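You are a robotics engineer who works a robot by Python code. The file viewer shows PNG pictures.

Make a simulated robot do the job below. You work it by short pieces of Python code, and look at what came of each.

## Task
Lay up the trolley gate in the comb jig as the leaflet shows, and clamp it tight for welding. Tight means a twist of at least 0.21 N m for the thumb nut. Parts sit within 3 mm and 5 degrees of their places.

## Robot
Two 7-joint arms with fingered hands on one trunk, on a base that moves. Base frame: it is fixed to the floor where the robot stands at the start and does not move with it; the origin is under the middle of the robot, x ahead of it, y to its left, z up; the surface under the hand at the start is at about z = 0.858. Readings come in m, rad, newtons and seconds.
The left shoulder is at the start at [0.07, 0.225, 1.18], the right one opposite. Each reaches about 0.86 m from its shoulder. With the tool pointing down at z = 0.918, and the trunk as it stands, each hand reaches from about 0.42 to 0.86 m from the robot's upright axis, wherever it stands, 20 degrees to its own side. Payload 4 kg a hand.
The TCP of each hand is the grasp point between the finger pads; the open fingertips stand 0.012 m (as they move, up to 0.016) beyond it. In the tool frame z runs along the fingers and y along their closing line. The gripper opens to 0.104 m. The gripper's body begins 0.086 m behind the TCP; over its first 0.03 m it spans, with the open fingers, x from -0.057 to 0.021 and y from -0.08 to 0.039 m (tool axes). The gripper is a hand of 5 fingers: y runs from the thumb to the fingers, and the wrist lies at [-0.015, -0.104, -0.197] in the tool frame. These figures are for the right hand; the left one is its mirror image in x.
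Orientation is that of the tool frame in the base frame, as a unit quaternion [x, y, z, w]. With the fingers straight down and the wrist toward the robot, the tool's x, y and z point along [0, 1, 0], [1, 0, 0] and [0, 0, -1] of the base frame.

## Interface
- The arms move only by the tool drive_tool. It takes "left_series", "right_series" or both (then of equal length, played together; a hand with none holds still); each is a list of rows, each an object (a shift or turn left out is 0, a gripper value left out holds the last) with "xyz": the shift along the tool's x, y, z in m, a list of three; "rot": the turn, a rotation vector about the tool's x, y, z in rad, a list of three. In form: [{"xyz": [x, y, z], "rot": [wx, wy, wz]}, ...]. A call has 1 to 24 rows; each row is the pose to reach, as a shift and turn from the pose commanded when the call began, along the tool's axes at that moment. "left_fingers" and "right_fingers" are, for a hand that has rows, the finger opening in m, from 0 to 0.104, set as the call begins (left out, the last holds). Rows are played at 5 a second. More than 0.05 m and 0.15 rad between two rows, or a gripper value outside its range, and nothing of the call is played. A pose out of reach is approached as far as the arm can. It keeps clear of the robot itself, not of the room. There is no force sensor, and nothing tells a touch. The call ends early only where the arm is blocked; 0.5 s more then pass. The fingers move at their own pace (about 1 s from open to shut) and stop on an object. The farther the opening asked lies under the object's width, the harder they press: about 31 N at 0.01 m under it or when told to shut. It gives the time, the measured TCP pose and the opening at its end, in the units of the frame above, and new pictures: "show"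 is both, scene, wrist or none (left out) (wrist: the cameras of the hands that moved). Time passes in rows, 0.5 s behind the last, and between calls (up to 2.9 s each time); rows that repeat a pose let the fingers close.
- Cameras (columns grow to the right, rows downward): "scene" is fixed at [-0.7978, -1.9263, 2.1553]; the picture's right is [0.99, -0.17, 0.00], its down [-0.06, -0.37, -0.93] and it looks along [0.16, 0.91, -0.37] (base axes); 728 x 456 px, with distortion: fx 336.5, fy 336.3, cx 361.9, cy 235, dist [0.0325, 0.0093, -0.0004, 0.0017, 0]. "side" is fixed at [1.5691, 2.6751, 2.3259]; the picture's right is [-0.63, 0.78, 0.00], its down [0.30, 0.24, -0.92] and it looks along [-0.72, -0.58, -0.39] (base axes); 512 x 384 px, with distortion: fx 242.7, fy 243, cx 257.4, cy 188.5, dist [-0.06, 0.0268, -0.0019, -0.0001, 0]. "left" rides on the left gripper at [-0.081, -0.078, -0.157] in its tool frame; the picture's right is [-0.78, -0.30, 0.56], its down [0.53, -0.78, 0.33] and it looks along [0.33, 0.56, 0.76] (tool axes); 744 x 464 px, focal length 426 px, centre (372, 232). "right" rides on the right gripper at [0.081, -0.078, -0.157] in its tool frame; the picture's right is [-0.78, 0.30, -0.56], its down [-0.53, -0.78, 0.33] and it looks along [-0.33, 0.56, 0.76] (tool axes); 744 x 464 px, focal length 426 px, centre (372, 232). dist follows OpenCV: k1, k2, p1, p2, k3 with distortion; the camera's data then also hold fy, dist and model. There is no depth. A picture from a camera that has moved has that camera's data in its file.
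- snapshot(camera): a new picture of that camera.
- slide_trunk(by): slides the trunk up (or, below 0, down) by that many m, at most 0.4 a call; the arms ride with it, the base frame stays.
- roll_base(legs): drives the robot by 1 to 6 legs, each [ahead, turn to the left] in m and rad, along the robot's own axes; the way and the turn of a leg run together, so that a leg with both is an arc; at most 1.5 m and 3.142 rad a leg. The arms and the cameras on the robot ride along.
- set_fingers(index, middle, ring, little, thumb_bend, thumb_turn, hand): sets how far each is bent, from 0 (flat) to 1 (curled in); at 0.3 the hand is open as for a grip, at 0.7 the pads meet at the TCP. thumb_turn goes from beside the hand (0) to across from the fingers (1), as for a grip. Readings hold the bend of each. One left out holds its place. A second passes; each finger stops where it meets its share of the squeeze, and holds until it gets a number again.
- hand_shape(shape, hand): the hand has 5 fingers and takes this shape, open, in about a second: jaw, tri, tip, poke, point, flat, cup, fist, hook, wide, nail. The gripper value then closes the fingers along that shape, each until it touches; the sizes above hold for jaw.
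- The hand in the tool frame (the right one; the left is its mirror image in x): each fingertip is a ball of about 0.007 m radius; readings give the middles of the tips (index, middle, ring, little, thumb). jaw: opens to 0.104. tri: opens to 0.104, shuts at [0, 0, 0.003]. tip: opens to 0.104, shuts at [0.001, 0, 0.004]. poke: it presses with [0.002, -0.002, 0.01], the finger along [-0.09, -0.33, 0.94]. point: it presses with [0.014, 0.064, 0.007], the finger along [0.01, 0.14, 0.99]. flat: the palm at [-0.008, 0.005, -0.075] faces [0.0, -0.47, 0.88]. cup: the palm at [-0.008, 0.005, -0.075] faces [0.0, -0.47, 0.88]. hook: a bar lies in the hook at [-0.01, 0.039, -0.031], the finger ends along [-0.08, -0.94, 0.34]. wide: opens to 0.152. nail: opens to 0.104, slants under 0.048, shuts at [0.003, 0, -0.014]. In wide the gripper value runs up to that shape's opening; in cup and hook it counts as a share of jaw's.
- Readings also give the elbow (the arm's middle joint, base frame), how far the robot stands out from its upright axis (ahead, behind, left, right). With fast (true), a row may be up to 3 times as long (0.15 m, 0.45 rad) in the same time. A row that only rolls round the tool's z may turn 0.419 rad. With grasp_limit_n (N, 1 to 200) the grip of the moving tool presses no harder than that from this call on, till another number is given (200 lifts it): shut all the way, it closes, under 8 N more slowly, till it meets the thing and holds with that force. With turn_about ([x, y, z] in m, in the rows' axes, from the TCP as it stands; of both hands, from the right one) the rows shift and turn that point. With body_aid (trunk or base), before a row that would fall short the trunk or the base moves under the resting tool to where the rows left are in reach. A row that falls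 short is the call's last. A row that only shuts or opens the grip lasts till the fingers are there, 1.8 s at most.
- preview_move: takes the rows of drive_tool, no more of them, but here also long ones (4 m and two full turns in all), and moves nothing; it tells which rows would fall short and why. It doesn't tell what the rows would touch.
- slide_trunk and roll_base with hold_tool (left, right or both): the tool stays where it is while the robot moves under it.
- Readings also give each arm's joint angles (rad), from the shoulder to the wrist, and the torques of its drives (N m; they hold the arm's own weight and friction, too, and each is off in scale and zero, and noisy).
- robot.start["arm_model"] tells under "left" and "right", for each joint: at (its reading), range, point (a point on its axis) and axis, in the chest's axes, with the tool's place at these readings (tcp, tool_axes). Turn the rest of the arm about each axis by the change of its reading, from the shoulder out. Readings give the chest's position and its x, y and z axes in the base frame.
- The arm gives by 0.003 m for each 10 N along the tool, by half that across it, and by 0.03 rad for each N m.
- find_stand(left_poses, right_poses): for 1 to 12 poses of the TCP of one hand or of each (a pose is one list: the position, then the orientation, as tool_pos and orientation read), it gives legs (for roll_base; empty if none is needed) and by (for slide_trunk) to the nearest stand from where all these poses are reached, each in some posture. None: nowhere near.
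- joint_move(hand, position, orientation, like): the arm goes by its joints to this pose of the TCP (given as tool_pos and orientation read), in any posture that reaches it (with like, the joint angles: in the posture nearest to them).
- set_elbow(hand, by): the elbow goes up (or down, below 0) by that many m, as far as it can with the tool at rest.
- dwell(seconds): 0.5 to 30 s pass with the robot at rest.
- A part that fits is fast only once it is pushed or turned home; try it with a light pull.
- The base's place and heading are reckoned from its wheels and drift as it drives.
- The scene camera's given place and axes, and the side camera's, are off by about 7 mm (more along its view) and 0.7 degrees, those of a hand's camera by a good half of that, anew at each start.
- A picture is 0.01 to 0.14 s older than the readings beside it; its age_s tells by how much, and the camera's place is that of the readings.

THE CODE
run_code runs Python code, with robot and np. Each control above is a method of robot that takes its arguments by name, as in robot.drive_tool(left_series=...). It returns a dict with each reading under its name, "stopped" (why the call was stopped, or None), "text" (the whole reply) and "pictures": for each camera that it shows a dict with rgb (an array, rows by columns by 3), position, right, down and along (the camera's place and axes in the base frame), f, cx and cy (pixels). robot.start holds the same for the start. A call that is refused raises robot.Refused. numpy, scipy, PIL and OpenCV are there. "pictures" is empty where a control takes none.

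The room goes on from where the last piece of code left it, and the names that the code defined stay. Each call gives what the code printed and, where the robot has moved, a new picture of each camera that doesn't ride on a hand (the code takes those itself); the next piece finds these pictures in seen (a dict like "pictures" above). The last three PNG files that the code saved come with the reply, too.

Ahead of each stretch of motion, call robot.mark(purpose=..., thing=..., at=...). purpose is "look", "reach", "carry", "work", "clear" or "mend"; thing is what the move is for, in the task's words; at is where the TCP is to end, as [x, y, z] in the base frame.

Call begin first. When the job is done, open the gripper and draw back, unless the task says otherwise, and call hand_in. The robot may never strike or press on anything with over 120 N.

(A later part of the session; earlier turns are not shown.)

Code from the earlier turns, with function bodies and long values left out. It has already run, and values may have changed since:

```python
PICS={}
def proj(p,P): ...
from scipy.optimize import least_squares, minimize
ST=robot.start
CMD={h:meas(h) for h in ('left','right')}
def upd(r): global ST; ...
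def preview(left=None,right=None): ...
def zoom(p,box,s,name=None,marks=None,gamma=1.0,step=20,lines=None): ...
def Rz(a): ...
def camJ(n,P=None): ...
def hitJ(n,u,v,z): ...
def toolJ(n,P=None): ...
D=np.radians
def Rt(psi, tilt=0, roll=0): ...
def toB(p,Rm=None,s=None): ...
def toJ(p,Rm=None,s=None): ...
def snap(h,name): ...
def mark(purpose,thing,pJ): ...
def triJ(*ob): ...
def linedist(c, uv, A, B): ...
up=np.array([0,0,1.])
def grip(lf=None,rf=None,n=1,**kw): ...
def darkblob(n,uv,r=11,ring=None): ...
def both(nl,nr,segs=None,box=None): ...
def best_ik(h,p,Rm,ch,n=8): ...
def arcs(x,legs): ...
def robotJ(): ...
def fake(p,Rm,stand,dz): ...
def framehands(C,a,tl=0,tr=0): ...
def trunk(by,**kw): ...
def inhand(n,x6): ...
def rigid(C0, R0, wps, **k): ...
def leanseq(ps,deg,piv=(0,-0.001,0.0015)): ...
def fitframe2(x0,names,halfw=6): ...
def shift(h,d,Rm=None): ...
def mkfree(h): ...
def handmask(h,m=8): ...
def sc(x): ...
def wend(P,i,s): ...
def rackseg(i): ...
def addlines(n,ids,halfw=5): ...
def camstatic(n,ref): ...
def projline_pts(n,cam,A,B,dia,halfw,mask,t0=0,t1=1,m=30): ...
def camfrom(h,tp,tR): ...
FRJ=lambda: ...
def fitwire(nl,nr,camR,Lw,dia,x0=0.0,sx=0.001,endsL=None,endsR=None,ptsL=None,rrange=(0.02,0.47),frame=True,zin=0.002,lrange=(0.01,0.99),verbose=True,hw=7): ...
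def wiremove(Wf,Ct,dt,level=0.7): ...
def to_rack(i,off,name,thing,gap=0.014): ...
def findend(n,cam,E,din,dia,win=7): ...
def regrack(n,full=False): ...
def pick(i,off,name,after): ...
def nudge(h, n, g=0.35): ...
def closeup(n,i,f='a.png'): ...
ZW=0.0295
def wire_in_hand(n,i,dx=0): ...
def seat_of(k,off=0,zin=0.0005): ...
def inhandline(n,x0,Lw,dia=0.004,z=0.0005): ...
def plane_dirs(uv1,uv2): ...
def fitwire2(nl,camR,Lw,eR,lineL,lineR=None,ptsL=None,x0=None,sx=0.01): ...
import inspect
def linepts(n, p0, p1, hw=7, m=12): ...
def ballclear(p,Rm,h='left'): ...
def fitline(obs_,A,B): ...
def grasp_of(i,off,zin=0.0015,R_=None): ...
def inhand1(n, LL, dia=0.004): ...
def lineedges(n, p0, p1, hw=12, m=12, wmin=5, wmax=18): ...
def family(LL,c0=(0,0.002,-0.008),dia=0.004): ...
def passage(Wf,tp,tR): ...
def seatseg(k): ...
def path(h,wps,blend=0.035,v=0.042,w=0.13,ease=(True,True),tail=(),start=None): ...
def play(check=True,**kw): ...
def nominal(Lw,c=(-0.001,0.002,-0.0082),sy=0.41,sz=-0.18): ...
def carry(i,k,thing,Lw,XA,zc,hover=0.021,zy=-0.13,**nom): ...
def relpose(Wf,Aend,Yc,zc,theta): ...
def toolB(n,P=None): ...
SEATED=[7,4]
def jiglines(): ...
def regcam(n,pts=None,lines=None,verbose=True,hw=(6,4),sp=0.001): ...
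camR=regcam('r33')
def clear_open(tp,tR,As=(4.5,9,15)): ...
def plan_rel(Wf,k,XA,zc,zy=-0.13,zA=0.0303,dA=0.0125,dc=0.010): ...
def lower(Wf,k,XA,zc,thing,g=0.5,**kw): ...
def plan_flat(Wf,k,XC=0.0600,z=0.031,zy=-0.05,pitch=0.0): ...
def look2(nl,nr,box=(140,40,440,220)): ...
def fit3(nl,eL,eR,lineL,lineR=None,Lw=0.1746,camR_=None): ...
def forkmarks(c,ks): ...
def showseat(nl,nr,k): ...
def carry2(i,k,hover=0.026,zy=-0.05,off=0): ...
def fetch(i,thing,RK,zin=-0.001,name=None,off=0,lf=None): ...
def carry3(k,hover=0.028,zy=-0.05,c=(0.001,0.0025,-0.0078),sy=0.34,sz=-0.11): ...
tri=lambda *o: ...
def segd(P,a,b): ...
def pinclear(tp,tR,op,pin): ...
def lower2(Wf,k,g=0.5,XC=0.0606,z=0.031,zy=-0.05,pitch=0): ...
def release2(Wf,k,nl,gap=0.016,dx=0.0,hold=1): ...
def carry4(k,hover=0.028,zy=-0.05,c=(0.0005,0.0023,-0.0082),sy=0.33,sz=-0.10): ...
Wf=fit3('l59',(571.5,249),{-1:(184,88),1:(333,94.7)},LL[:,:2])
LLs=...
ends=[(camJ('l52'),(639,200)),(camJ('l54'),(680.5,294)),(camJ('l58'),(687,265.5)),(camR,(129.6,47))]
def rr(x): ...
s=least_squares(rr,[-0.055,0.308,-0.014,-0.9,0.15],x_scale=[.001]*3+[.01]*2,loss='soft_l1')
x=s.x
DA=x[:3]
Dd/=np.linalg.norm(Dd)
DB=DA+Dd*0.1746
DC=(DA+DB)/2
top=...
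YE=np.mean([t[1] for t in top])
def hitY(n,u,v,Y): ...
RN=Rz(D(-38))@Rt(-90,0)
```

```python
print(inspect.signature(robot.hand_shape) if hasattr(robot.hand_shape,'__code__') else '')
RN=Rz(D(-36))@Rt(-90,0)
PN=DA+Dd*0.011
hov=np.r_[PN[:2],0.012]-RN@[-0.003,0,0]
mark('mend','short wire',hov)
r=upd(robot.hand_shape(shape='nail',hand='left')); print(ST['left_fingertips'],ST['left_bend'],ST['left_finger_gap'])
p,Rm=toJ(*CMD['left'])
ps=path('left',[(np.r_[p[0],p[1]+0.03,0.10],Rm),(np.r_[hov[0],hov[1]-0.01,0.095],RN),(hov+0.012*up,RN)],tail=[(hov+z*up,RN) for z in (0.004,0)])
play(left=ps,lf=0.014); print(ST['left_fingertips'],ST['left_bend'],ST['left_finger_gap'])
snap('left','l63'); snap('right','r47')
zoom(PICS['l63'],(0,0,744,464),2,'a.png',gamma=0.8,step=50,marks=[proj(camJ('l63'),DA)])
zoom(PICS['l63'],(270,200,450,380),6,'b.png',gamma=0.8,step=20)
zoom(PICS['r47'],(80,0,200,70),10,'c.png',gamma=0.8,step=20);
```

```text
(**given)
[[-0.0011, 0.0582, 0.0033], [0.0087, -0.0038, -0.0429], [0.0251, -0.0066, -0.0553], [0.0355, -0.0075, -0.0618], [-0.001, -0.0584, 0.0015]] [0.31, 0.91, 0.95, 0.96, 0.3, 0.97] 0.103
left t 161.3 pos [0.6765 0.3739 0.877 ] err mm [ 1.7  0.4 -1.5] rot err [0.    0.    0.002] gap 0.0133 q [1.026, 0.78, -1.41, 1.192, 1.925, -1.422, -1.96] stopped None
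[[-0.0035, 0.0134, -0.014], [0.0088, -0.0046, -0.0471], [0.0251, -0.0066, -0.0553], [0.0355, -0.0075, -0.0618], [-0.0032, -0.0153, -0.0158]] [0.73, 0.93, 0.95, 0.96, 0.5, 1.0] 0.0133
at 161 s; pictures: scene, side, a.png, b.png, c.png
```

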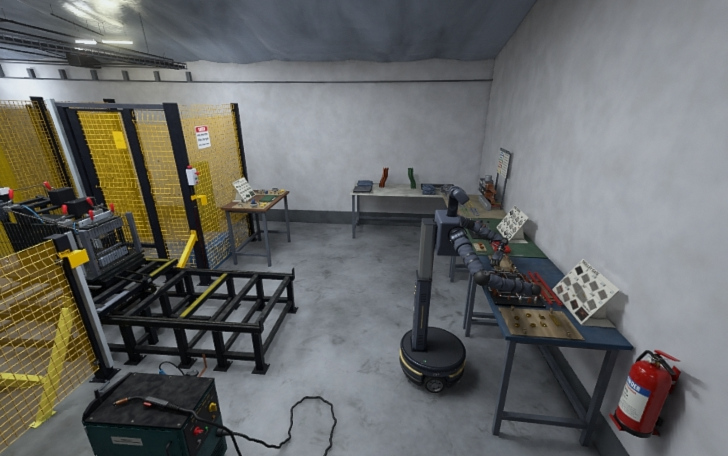

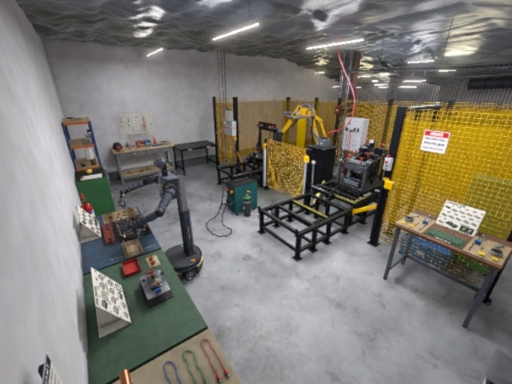

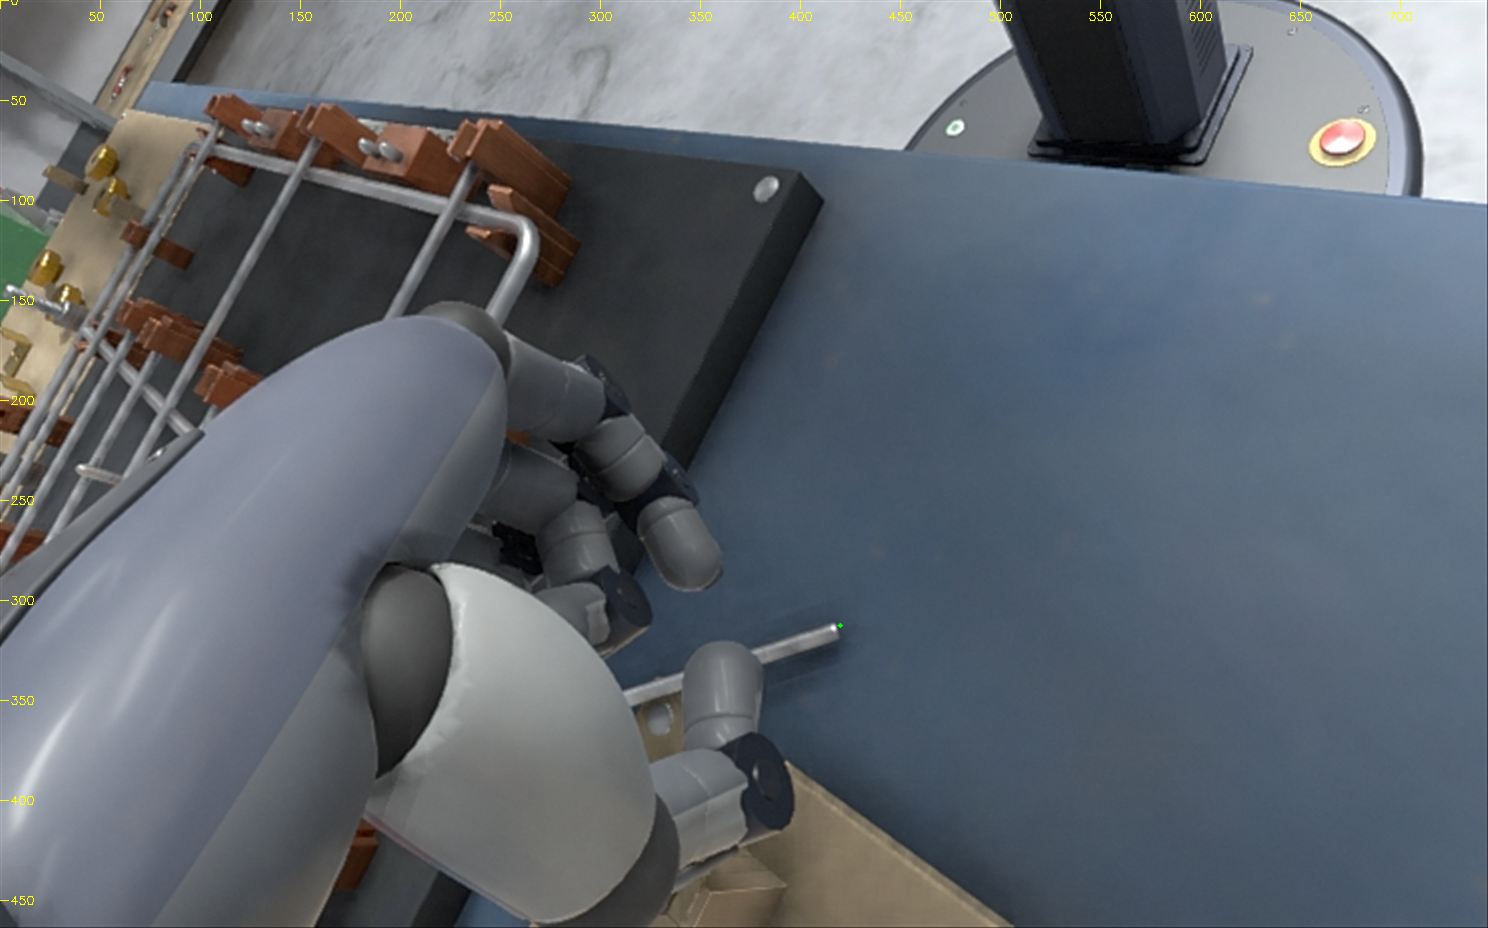

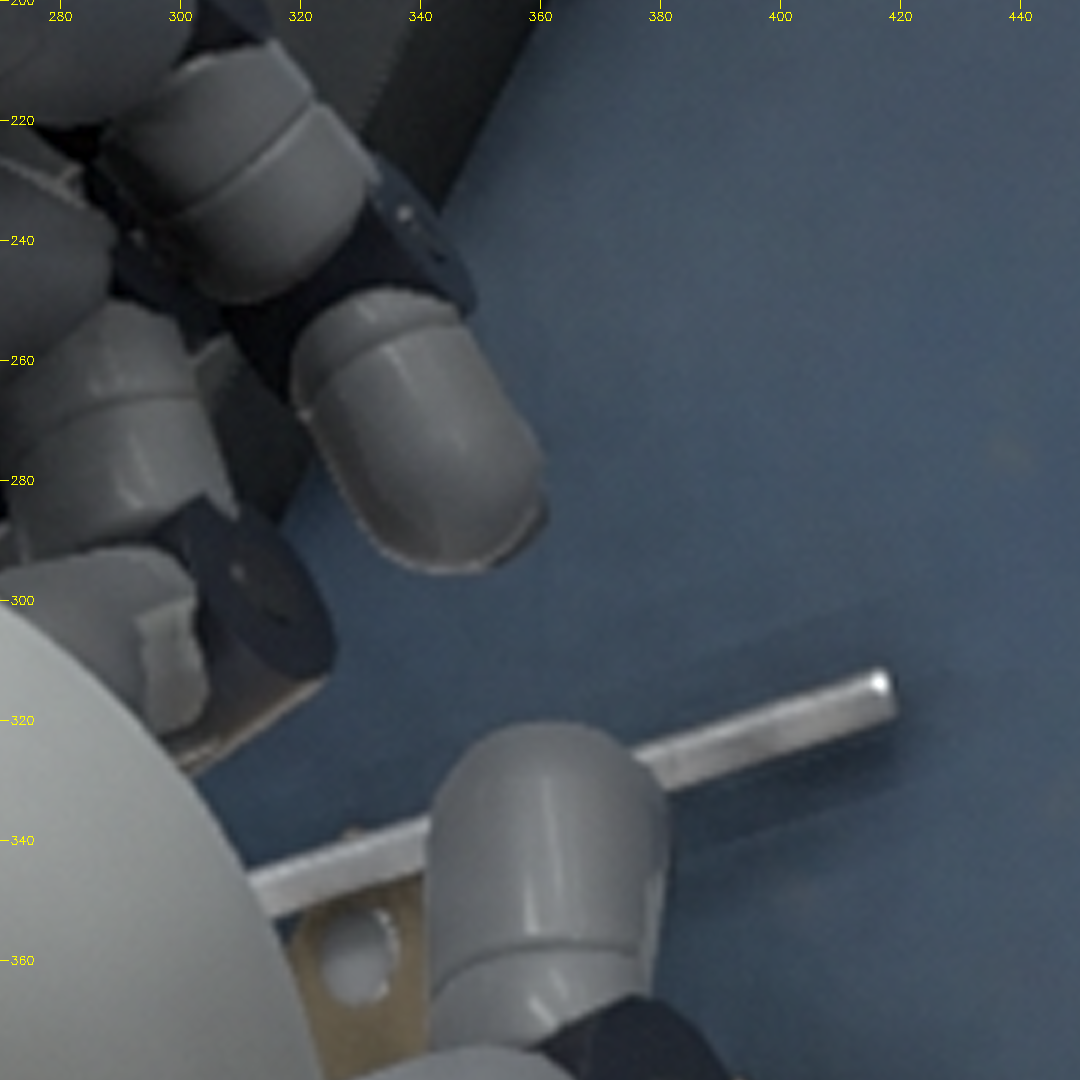

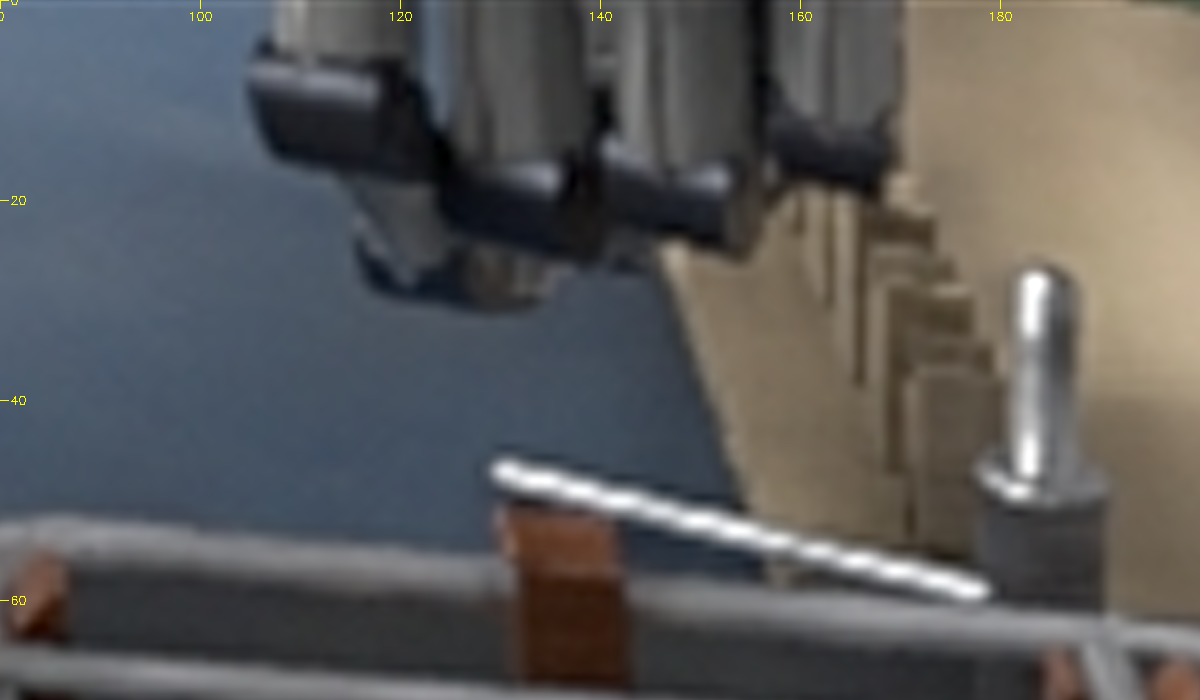

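```python
regcam('l63',lines=[l for l in jiglines()[:4]]+[(np.array([-0.11,0.135,ZW]),np.array([-0.04,0.135,ZW]),0.6)],pts=[((-0.1545,0.2321,0.0005),(383,94))])
print(triJ(('l52',(639,200)),('l54',(680.5,294)),('l63',(418,315.3)),('r39',(129.6,47))), hitJ('l63',418,315.3,-0.0135), toolJ('l63')[0], toJ(*CMD['left'])[0])
RN=Rz(D(-28))@Rt(-90,0)
mid=np.array([-0.0033,-0.001,-0.015])
e=hitJ('l63',418,315.3,-0.0135); PN=e+Dd*0.012
gN=np.r_[PN[:2],-0.0103]-RN@mid; print(gN)
nudge('left','l63',0.4)
mark('mend','short wire',gN)
ps=path('left',[(gN+0.012*up,RN)],v=0.012,w=0.07,tail=[(gN+z*up,RN) for z in (0.007,0.003,0)])
play(left=ps); print(ST['left_fingertips'],ST['left_bend'],ST['left_finger_gap'])
snap('left','l64'); snap('right','r48'); print(toolJ('l64')[0])
zoom(PICS['l64'],(250,180,480,410),4.5,'b.png',gamma=0.8,step=20)
zoom(PICS['r48'],(80,0,200,70),10,'c.png',gamma=0.8,step=20);
```

```text
l63 corr [-1.1 -0.2 -0.  -0.2  0.7 -0. ] lines [(25, 0.1), (20, 0.1), (8, 0.9)] pts [[-0.6, -0.6]]
[-54.6 307.7 -13.6   0.5] [-0.0542  0.3078 -0.0135] [-0.0441  0.2993  0.0105] [-0.0445  0.2987  0.012 ]
[-0.0433  0.297  -0.0253]
left t 162.9 pos [0.6776 0.371  0.845 ] err mm [ 2.1 -0.6  3.8] rot err [-0.002 -0.006 -0.002] gap 0.0133 q [0.972, 0.763, -1.417, 1.138, 1.948, -1.307, -1.923] stopped None
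[[-0.0035, 0.0134, -0.014], [0.0088, -0.0046, -0.0471], [0.0251, -0.0066, -0.0553], [0.0355, -0.0075, -0.0618], [-0.0021, -0.0137, -0.015]] [0.73, 0.93, 0.95, 0.96, 0.5, 1.0] 0.0133
[-0.0413  0.2963 -0.0217]
at 163 s; pictures: scene, side, b.png, c.png
```

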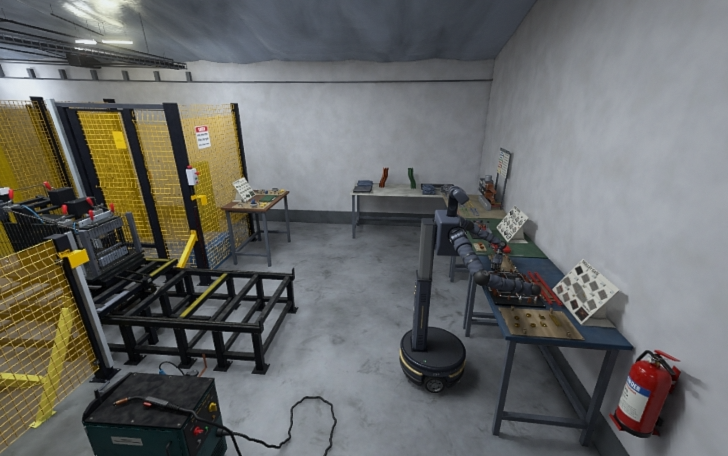

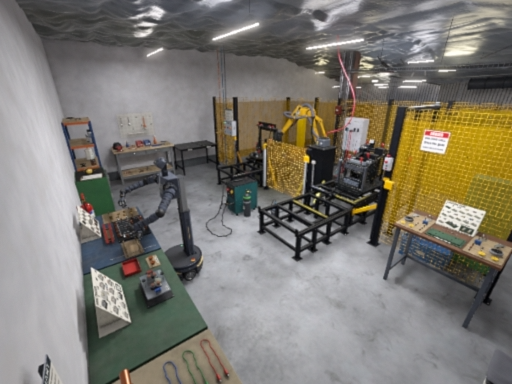

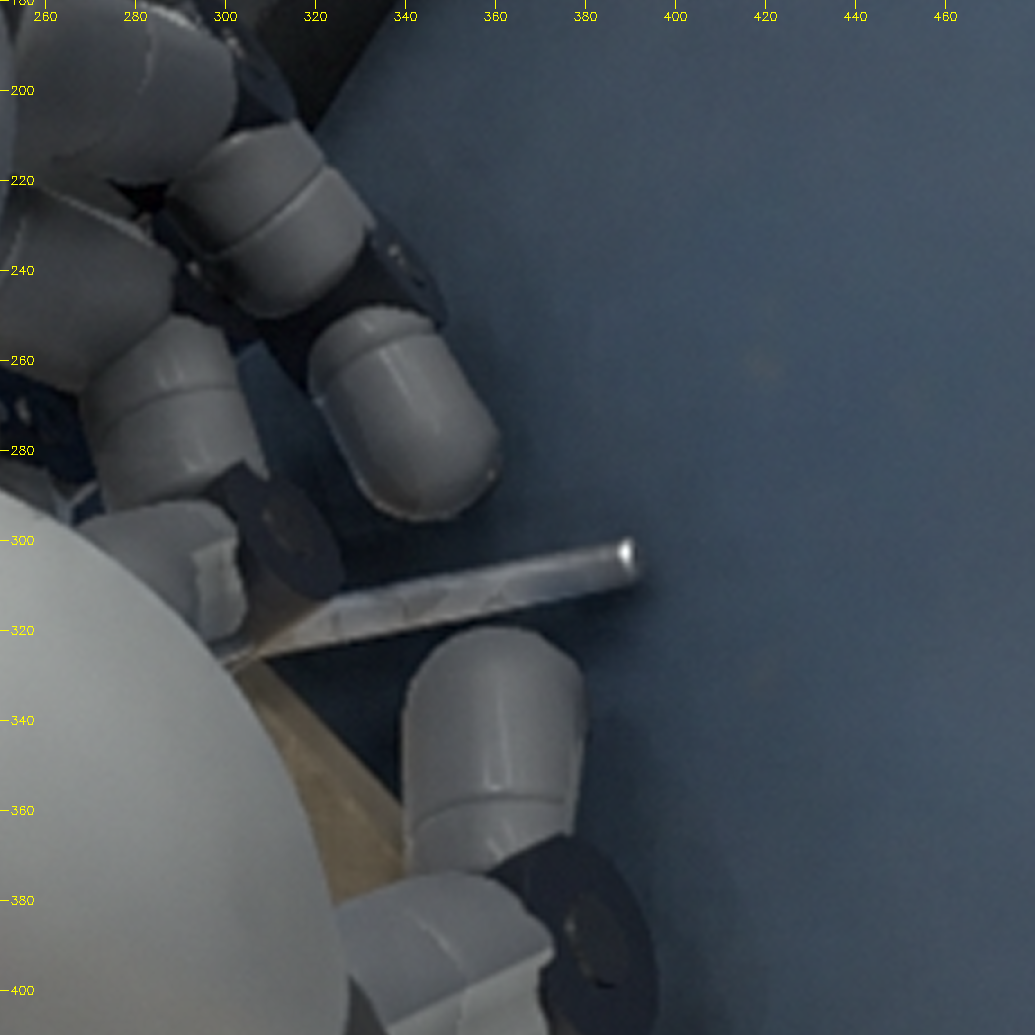

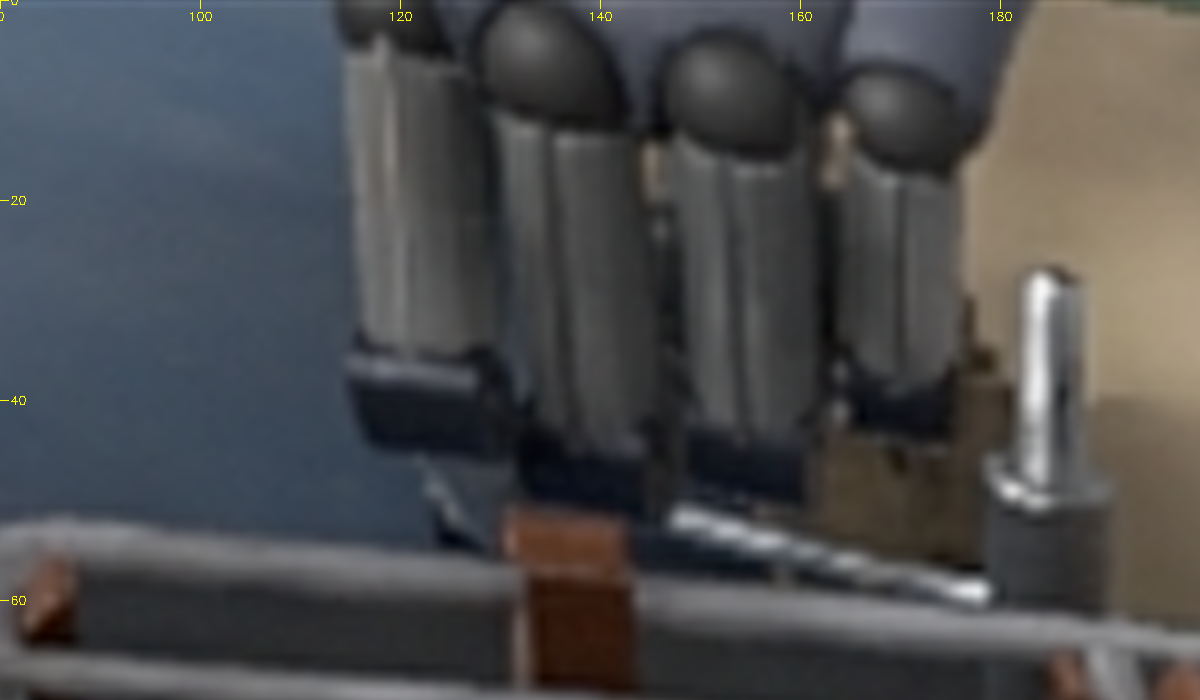

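```python
grip(lf=0,grasp_limit_n=5); print(ST['left_fingertips'],ST['left_bend'],ST['left_finger_gap'])
snap('left','l65')
zoom(PICS['l65'],(250,180,480,410),4.5,'a.png',gamma=0.8,step=20);
```

```text
left t 164.2 pos [0.6767 0.3708 0.8431] err mm [ 1.2 -0.8  1.9] rot err [-0.002 -0.006 -0.002] gap 0.0022 q [0.97, 0.763, -1.417, 1.134, 1.946, -1.306, -1.925] stopped None
[[-0.0038, 0.0054, -0.015], [0.0078, -0.0038, -0.0516], [0.0251, -0.0066, -0.0589], [0.036, -0.0073, -0.0654], [-0.003, -0.0102, -0.016]] [0.76, 0.95, 0.97, 0.98, 1.0, 1.0] 0.0022
at 164 s; pictures: scene, side, a.png
```

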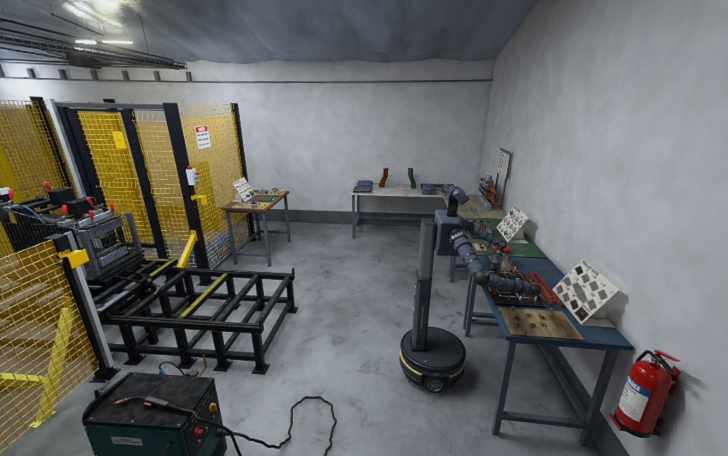

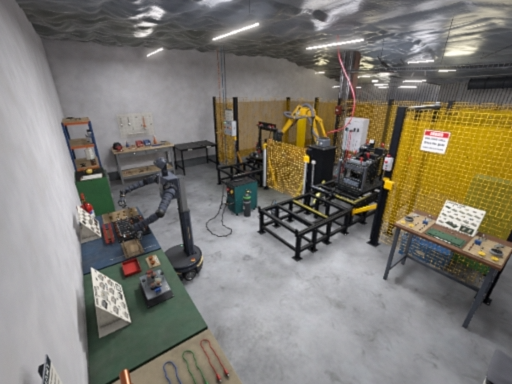

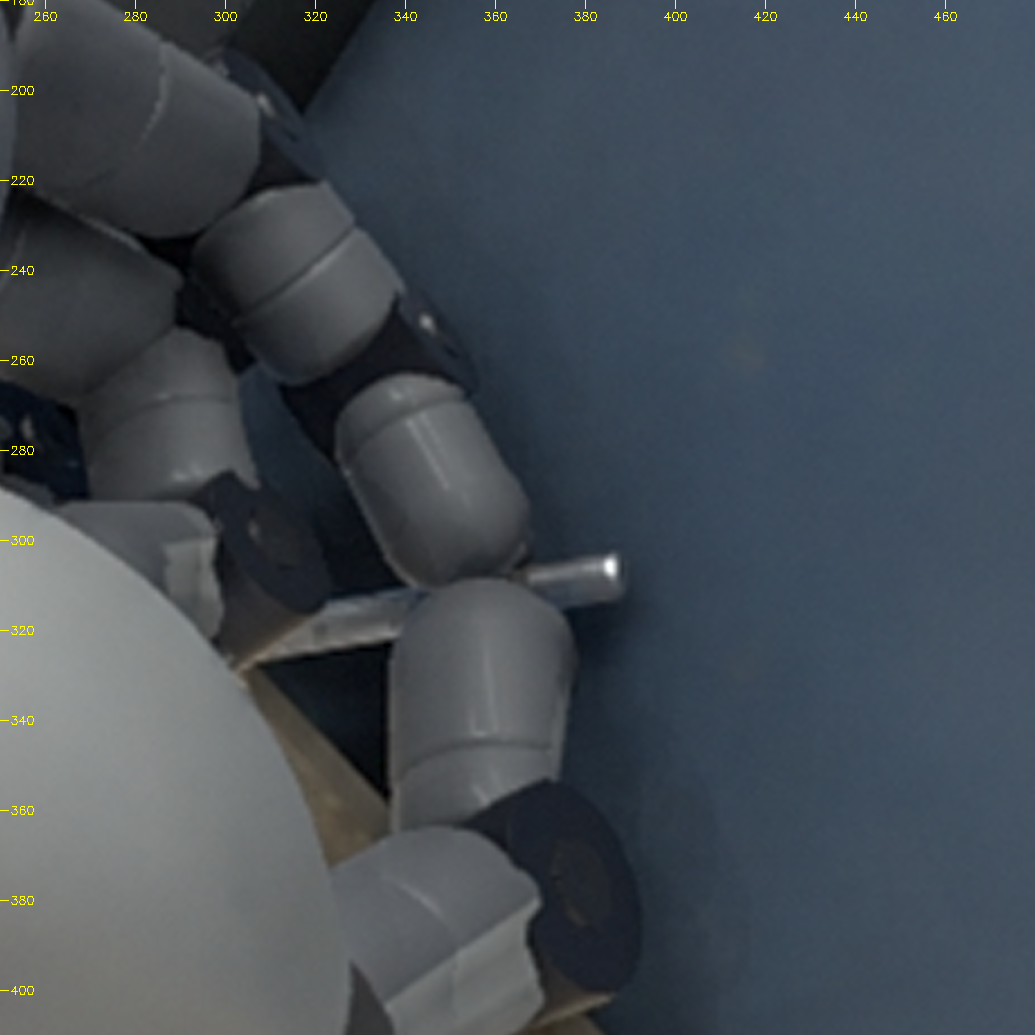

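```python
p,Rm=toJ(*CMD['left']); dh=np.array([-0.707,0.707,0])
tgt=p+dh*0.03+0.009*up
mark('mend','short wire',tgt)
ps=[toB(p+0.004*up,Rm),toB(p+0.007*up+dh*0.003,Rm),toB(p+0.009*up+dh*0.012,Rm),toB(p+0.009*up+dh*0.023,Rm),toB(tgt,Rm)]
play(left=ps); print(ST['left_fingertips'],ST['left_bend'],ST['left_finger_gap'])
snap('left','l66'); snap('right','r49'); print(toolJ('l66')[0])
zoom(PICS['l66'],(250,180,480,410),4.5,'b.png',gamma=0.8,step=20)
zoom(PICS['r49'],(70,0,260,90),7,'c.png',gamma=0.8,step=20);
```

```text
left t 165.6 pos [0.6612 0.3989 0.8504] err mm [0.7 1.3 0.2] rot err [-0.004 -0.005 -0.006] gap 0.0001 q [0.946, 0.859, -1.401, 1.232, 1.95, -1.306, -1.929] stopped None
[[-0.0042, 0.0047, -0.014], [0.0083, -0.0032, -0.0534], [0.025, -0.0064, -0.0622], [0.0357, -0.0072, -0.0676], [-0.003, -0.0102, -0.016]] [0.76, 0.97, 1.0, 1.0, 1.0, 1.0] 0.0001
[-0.0644  0.3193 -0.0161]
at 166 s; pictures: scene, side, b.png, c.png
```

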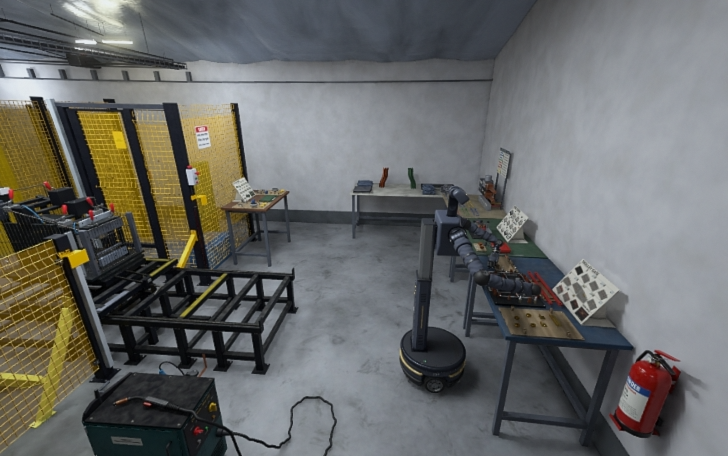

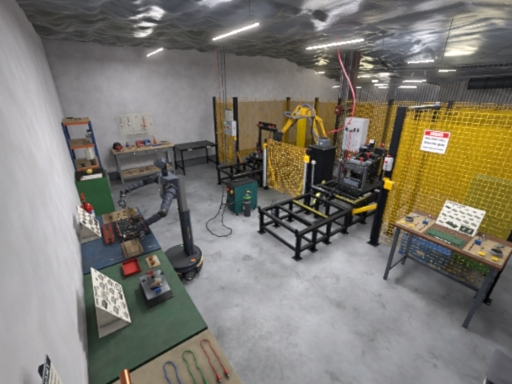

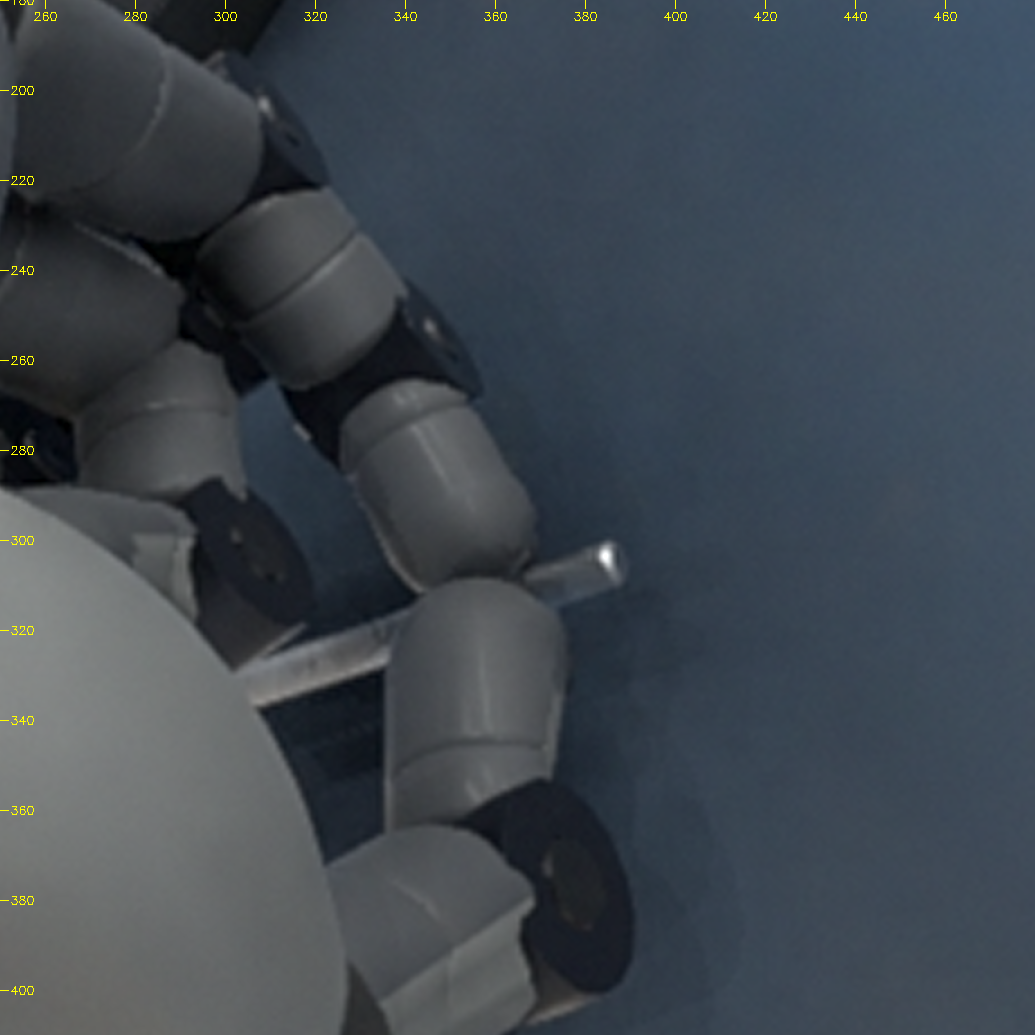

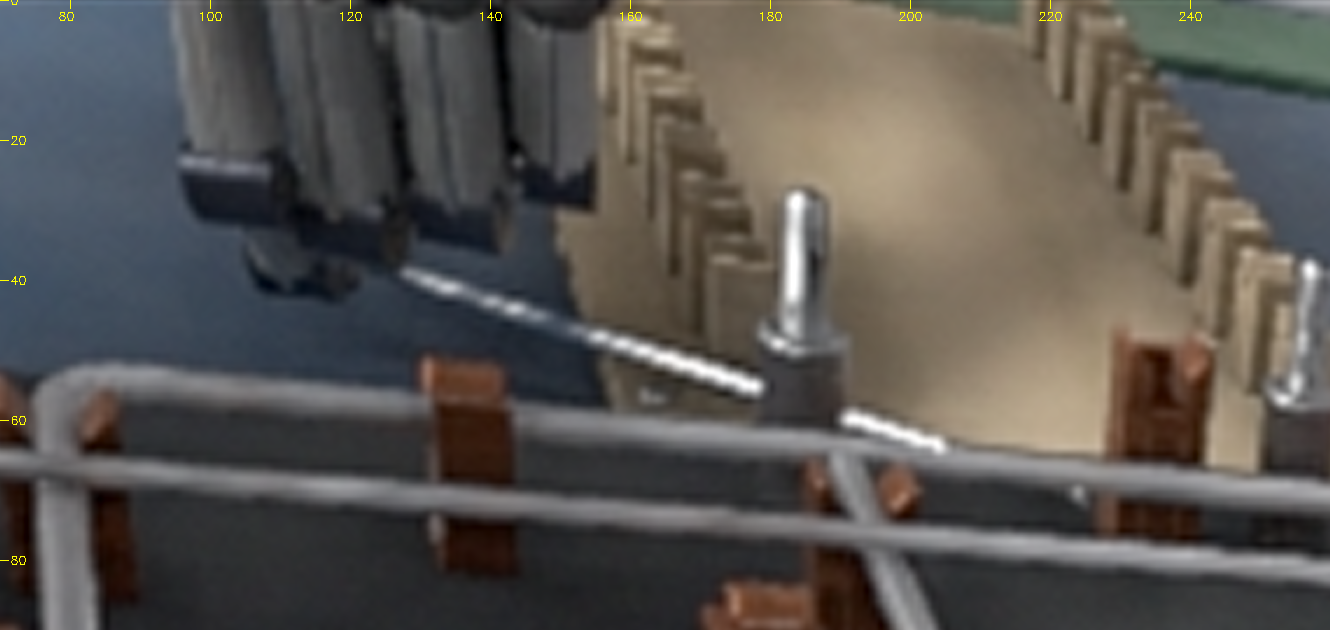

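```python
camR=regcam('r49')
tp,tR=toolJ('l66'); cl=camJ('l66')
LLl=np.vstack([lineedges('l66',(310,331.5),(332,324),m=4,hw=9,wmin=3)[:,:2],[[375,308.7]]])
LRr=np.vstack([linepts('r49',(130,39.5),(146,44.5),hw=4,m=4)[:,:2],linepts('r49',(158,48.7),(176,54.5),hw=4,m=4)[:,:2],linepts('r49',(193,60),(200,62.3),hw=3,m=2)[:,:2]])
def rr(x):
    A=x[:3]; d=np.array([1,x[3],x[4]]); d/=np.linalg.norm(d); B=A+d*0.1746
    G=tR.T@(A+d*0.013-tp)
    return np.concatenate([linedist(cl,LLl,A,B)*0.5,linedist(camR,LRr,A,B),proj(cl,A)-(386.5,305),proj(camR,B)-(225,70.8),[(G[2]+0.0105)/0.002]])
s=least_squares(rr,[-0.075,0.33,-0.005,-0.8,0.05],x_scale=[.001]*3+[.01]*2,loss='soft_l1'); x=s.x
DA=x[:3]; Dd=np.array([1,x[3],x[4]]); Dd/=np.linalg.norm(Dd); DB=DA+Dd*0.1746; DC=(DA+DB)/2
print(s.cost,DA,DB,DC,Dd,np.degrees(np.arctan2(Dd[1],Dd[0])),'in hand',tR.T@(DA-tp)*1000,tR.T@Dd)
t=(0.2412-DA[1])/Dd[1]; print('at edge',DA+Dd*t,t)
```

```text
r49 corr [ 0.3  0.2 -1.3 -0.4 -0.1 -0.6] lines [(25, -0.0), (22, -0.4), (18, -0.3), (23, -0.2), (24, 0.4), (24, -0.5), (25, 0.1), (25, 0.2), (25, -0.3), (25, -0.2), (25, 0.0)] pts []
0.15283514635351958 [-0.0759  0.331  -0.006 ] [0.0578 0.2191 0.0032] [-0.009   0.2751 -0.0014] [ 0.7657 -0.641   0.0527] -39.93249102840741 in hand [-15.5739  -4.8366 -10.1768] [ 0.9785  0.2006 -0.0481]
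at edge [0.0314 0.2412 0.0014] 0.1401152255239785
at 166 s; pictures: none, as the robot has not moved
```

```python
RN=Rz(D(-43))@Rt(-90,0); gT=np.array([-0.003,-0.0022,-0.0105])
F=np.array([-0.113,0.3215]); tgt=np.r_[F,-0.006]-RN@gT
end=tgt-0.005*up
mark('mend','short wire',end)
ps=path('left',[(tgt,RN)],v=0.011,w=0.06,tail=[(end,RN)])
play(left=ps); print(ST['left_fingertips'],ST['left_finger_gap'])
snap('left','l67'); snap('right','r50'); print(toolJ('l67')[0])
zoom(PICS['l67'],(100,50,600,464),2.4,'b.png',gamma=0.8,step=20)
zoom(PICS['r50'],(50,0,260,90),7,'c.png',gamma=0.8,step=20);
```

```text
left t 167.4 pos [0.6156 0.4107 0.8448] err mm [ 1.4  1.1 -0.2] rot err [-0.005 -0.004 -0.003] gap 0.0 q [0.934, 0.904, -1.461, 1.372, 1.885, -1.353, -2.056] stopped None
[[-0.0049, 0.0049, -0.014], [0.0083, -0.0032, -0.0534], [0.0249, -0.0062, -0.0616], [0.0372, -0.0069, -0.0662], [-0.0033, -0.0092, -0.0146]] 0.0
[-0.1111  0.3194 -0.0219]
at 167 s; pictures: scene, side, b.png, c.png
```

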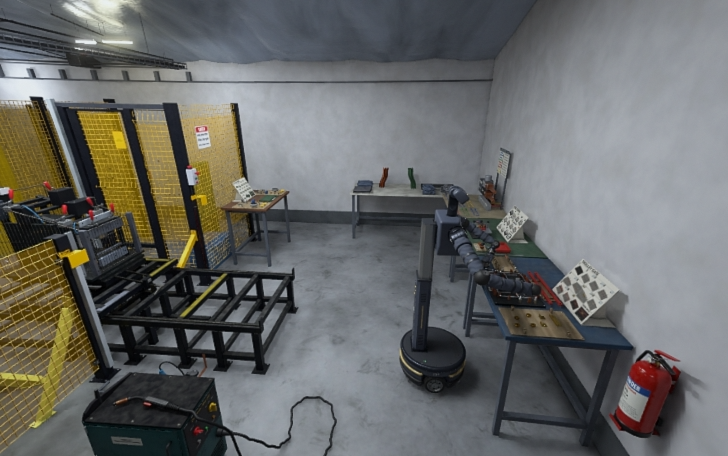

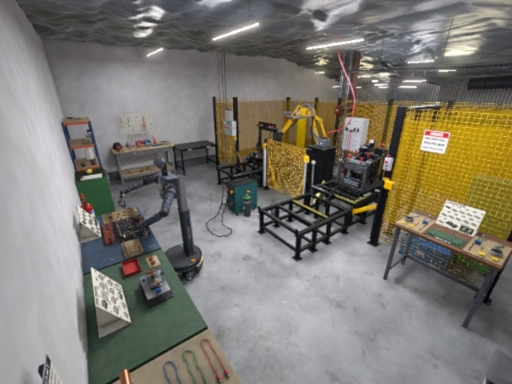

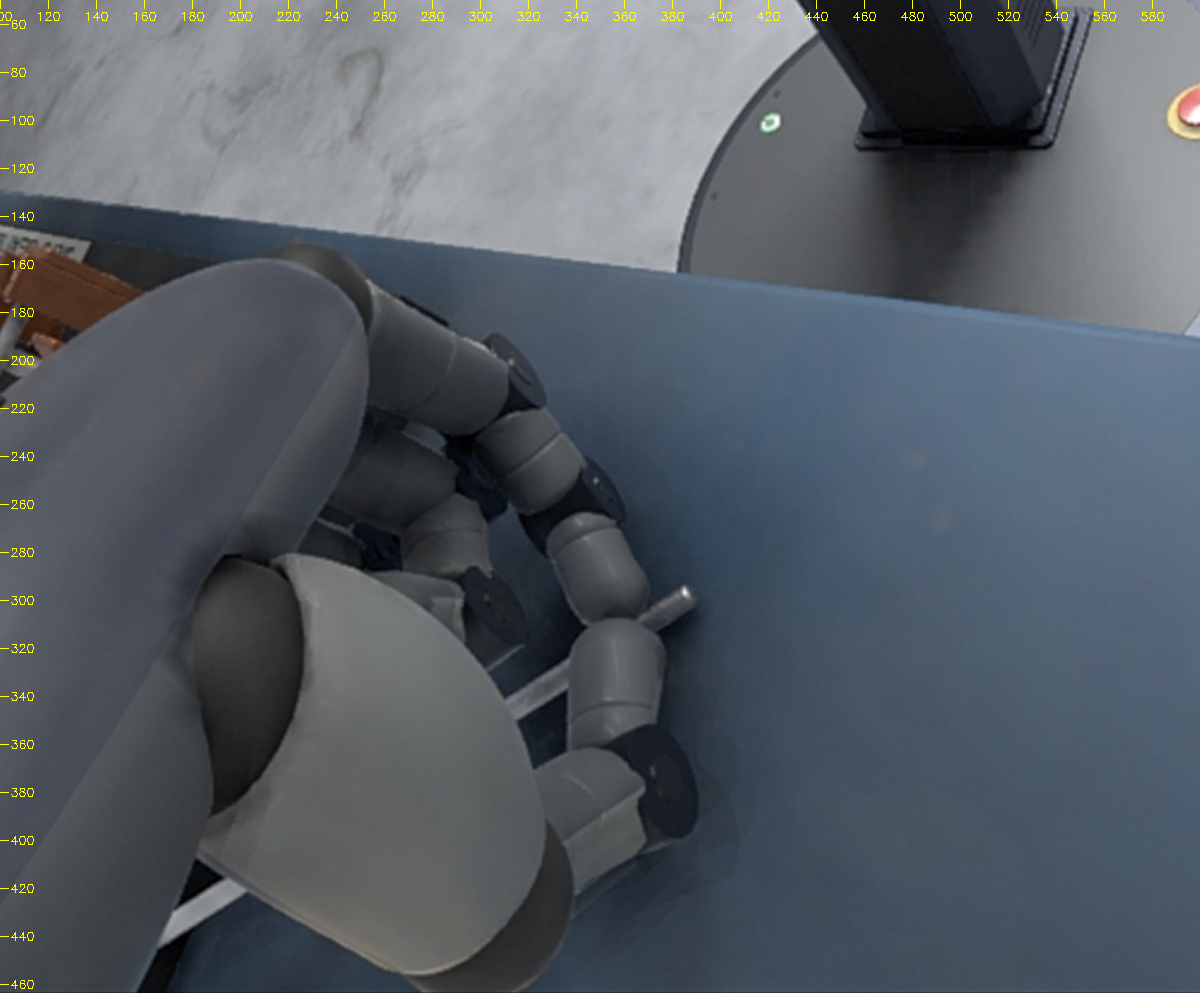

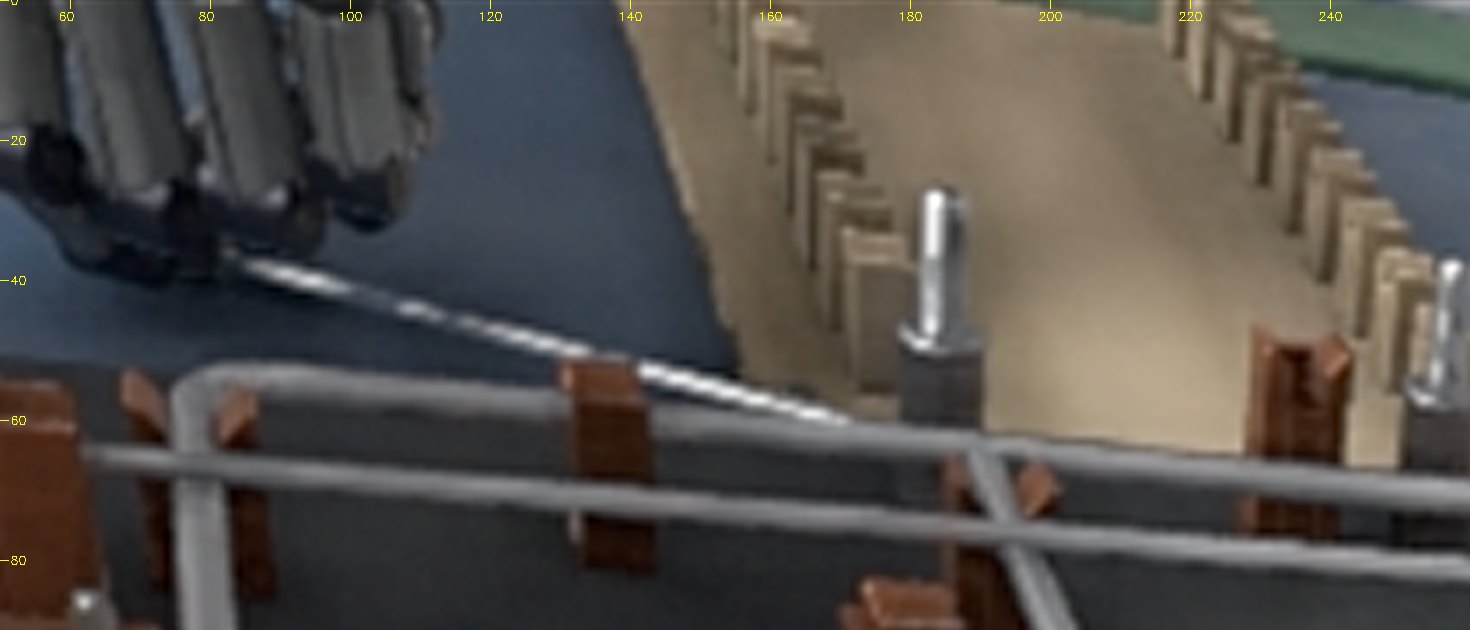

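```python
camR=regcam('r50')
tp,tR=toolJ('l67'); cl=camJ('l67')
LLl=np.vstack([lineedges('l67',(316,342.5),(332,332.5),m=3,hw=9,wmin=3)[:,:2],lineedges('l67',(176,433),(194,422),m=3,hw=8,wmin=3)[:,:2].reshape(-1,2)]); print(LLl)
LRr=np.vstack([linepts('r50',(87,38),(97,40.8),hw=4,m=3)[:,:2],linepts('r50',(120,47),(128,49.2),hw=4,m=3)[:,:2],linepts('r50',(144,53),(162,57.8),hw=3,m=4)[:,:2]])
def rr(x):
    A=x[:3]; d=np.array([1,x[3],x[4]]); d/=np.linalg.norm(d); B=A+d*0.1746
    G=tR.T@(A+d*0.013-tp); t=(0.2412-A[1])/d[1]
    return np.concatenate([linedist(cl,LLl,A,B)*0.5,linedist(camR,LRr,A,B),proj(cl,A)-(387.5,298),[(G[2]+0.0102)/0.0015,((A+d*t)[2]-0.002)/0.002]])
s=least_squares(rr,[-0.122,0.33,-0.012,-0.8,0.1],x_scale=[.001]*3+[.01]*2,loss='soft_l1'); x=s.x
DA=x[:3]; Dd=np.array([1,x[3],x[4]]); Dd/=np.linalg.norm(Dd); DB=DA+Dd*0.1746; DC=(DA+DB)/2
print(s.cost,DA,DB,DC,Dd,np.degrees(np.arctan2(Dd[1],Dd[0])),'in hand',tR.T@(DA-tp)*1000,tR.T@Dd)
t=(0.2412-DA[1])/Dd[1]; print('at edge',DA+Dd*t,t)
```

```text
r50 corr [ 0.4 -0.  -0.9 -1.2 -0.1 -0.6] lines [(25, 0.1), (22, -0.2), (18, -0.3), (24, 0.1), (24, 0.4), (24, -0.4), (25, 0.1), (24, 0.3), (25, -0.3), (25, -0.2), (25, 0.0)] pts []
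[[316.4882 343.2811]
 [324.4418 338.2068]
 [332.3259 333.0214]
 [175.9356 432.8946]
 [184.7484 427.0883]
 [193.6606 421.4447]]
0.3396003976457367 [-0.1219  0.3313 -0.014 ] [0.0124 0.2213 0.0044] [-0.0548  0.2763 -0.0048] [ 0.7695 -0.6299  0.1053] -39.306682780388215 in hand [-16.0578  -1.3201  -7.9874] [ 0.9928 -0.0673 -0.0996]
at edge [-0.0118  0.2412  0.001 ] 0.14307550495091073
at 167 s; pictures: none, as the robot has not moved
```

```python
RN=Rz(D(-39))@Rt(-90,0); gT=np.array([-0.0033,-0.0012,-0.0112])
nudge('left','l67',0.5)
tgt=DC+0.0003*up-RN@gT
mark('mend','short wire',tgt)
p,Rm=toJ(*CMD['left'])
ps=[toB(p,Rm)]+path('left',[(p+(tgt-p)*0.2+0.002*up,Rm),(tgt,RN)],v=0.018,w=0.06,blend=0.01)
play(left=ps,lf=0.014); print(ST['left_fingertips'],ST['left_finger_gap'])
snap('left','l68'); snap('right','r51'); print(toolJ('l68')[0],tgt)
cl=camJ('l68')
zoom(PICS['l68'],(100,50,700,464),2.4,'b.png',gamma=0.8,step=20,lines=[proj(cl,np.array([DA,DB]))],marks=[proj(cl,DC)])
zoom(PICS['r51'],(50,0,260,90),7,'c.png',gamma=0.8,step=20,marks=[proj(camR,DA)]);
```

```text
left t 170.1 pos [0.6598 0.3532 0.8522] err mm [-0.3  2.   1.5] rot err [-0.006  0.001 -0.003] gap 0.0138 q [0.983, 0.723, -1.424, 1.18, 1.892, -1.389, -1.986] stopped None
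[[-0.0037, 0.014, -0.0141], [0.0089, -0.0033, -0.0473], [0.0253, -0.0073, -0.0555], [0.0364, -0.0077, -0.0623], [-0.0026, -0.0144, -0.0143]] 0.0138
[-0.054   0.275  -0.0152] [-0.0529  0.2733 -0.0157]
at 170 s; pictures: scene, side, b.png, c.png
```

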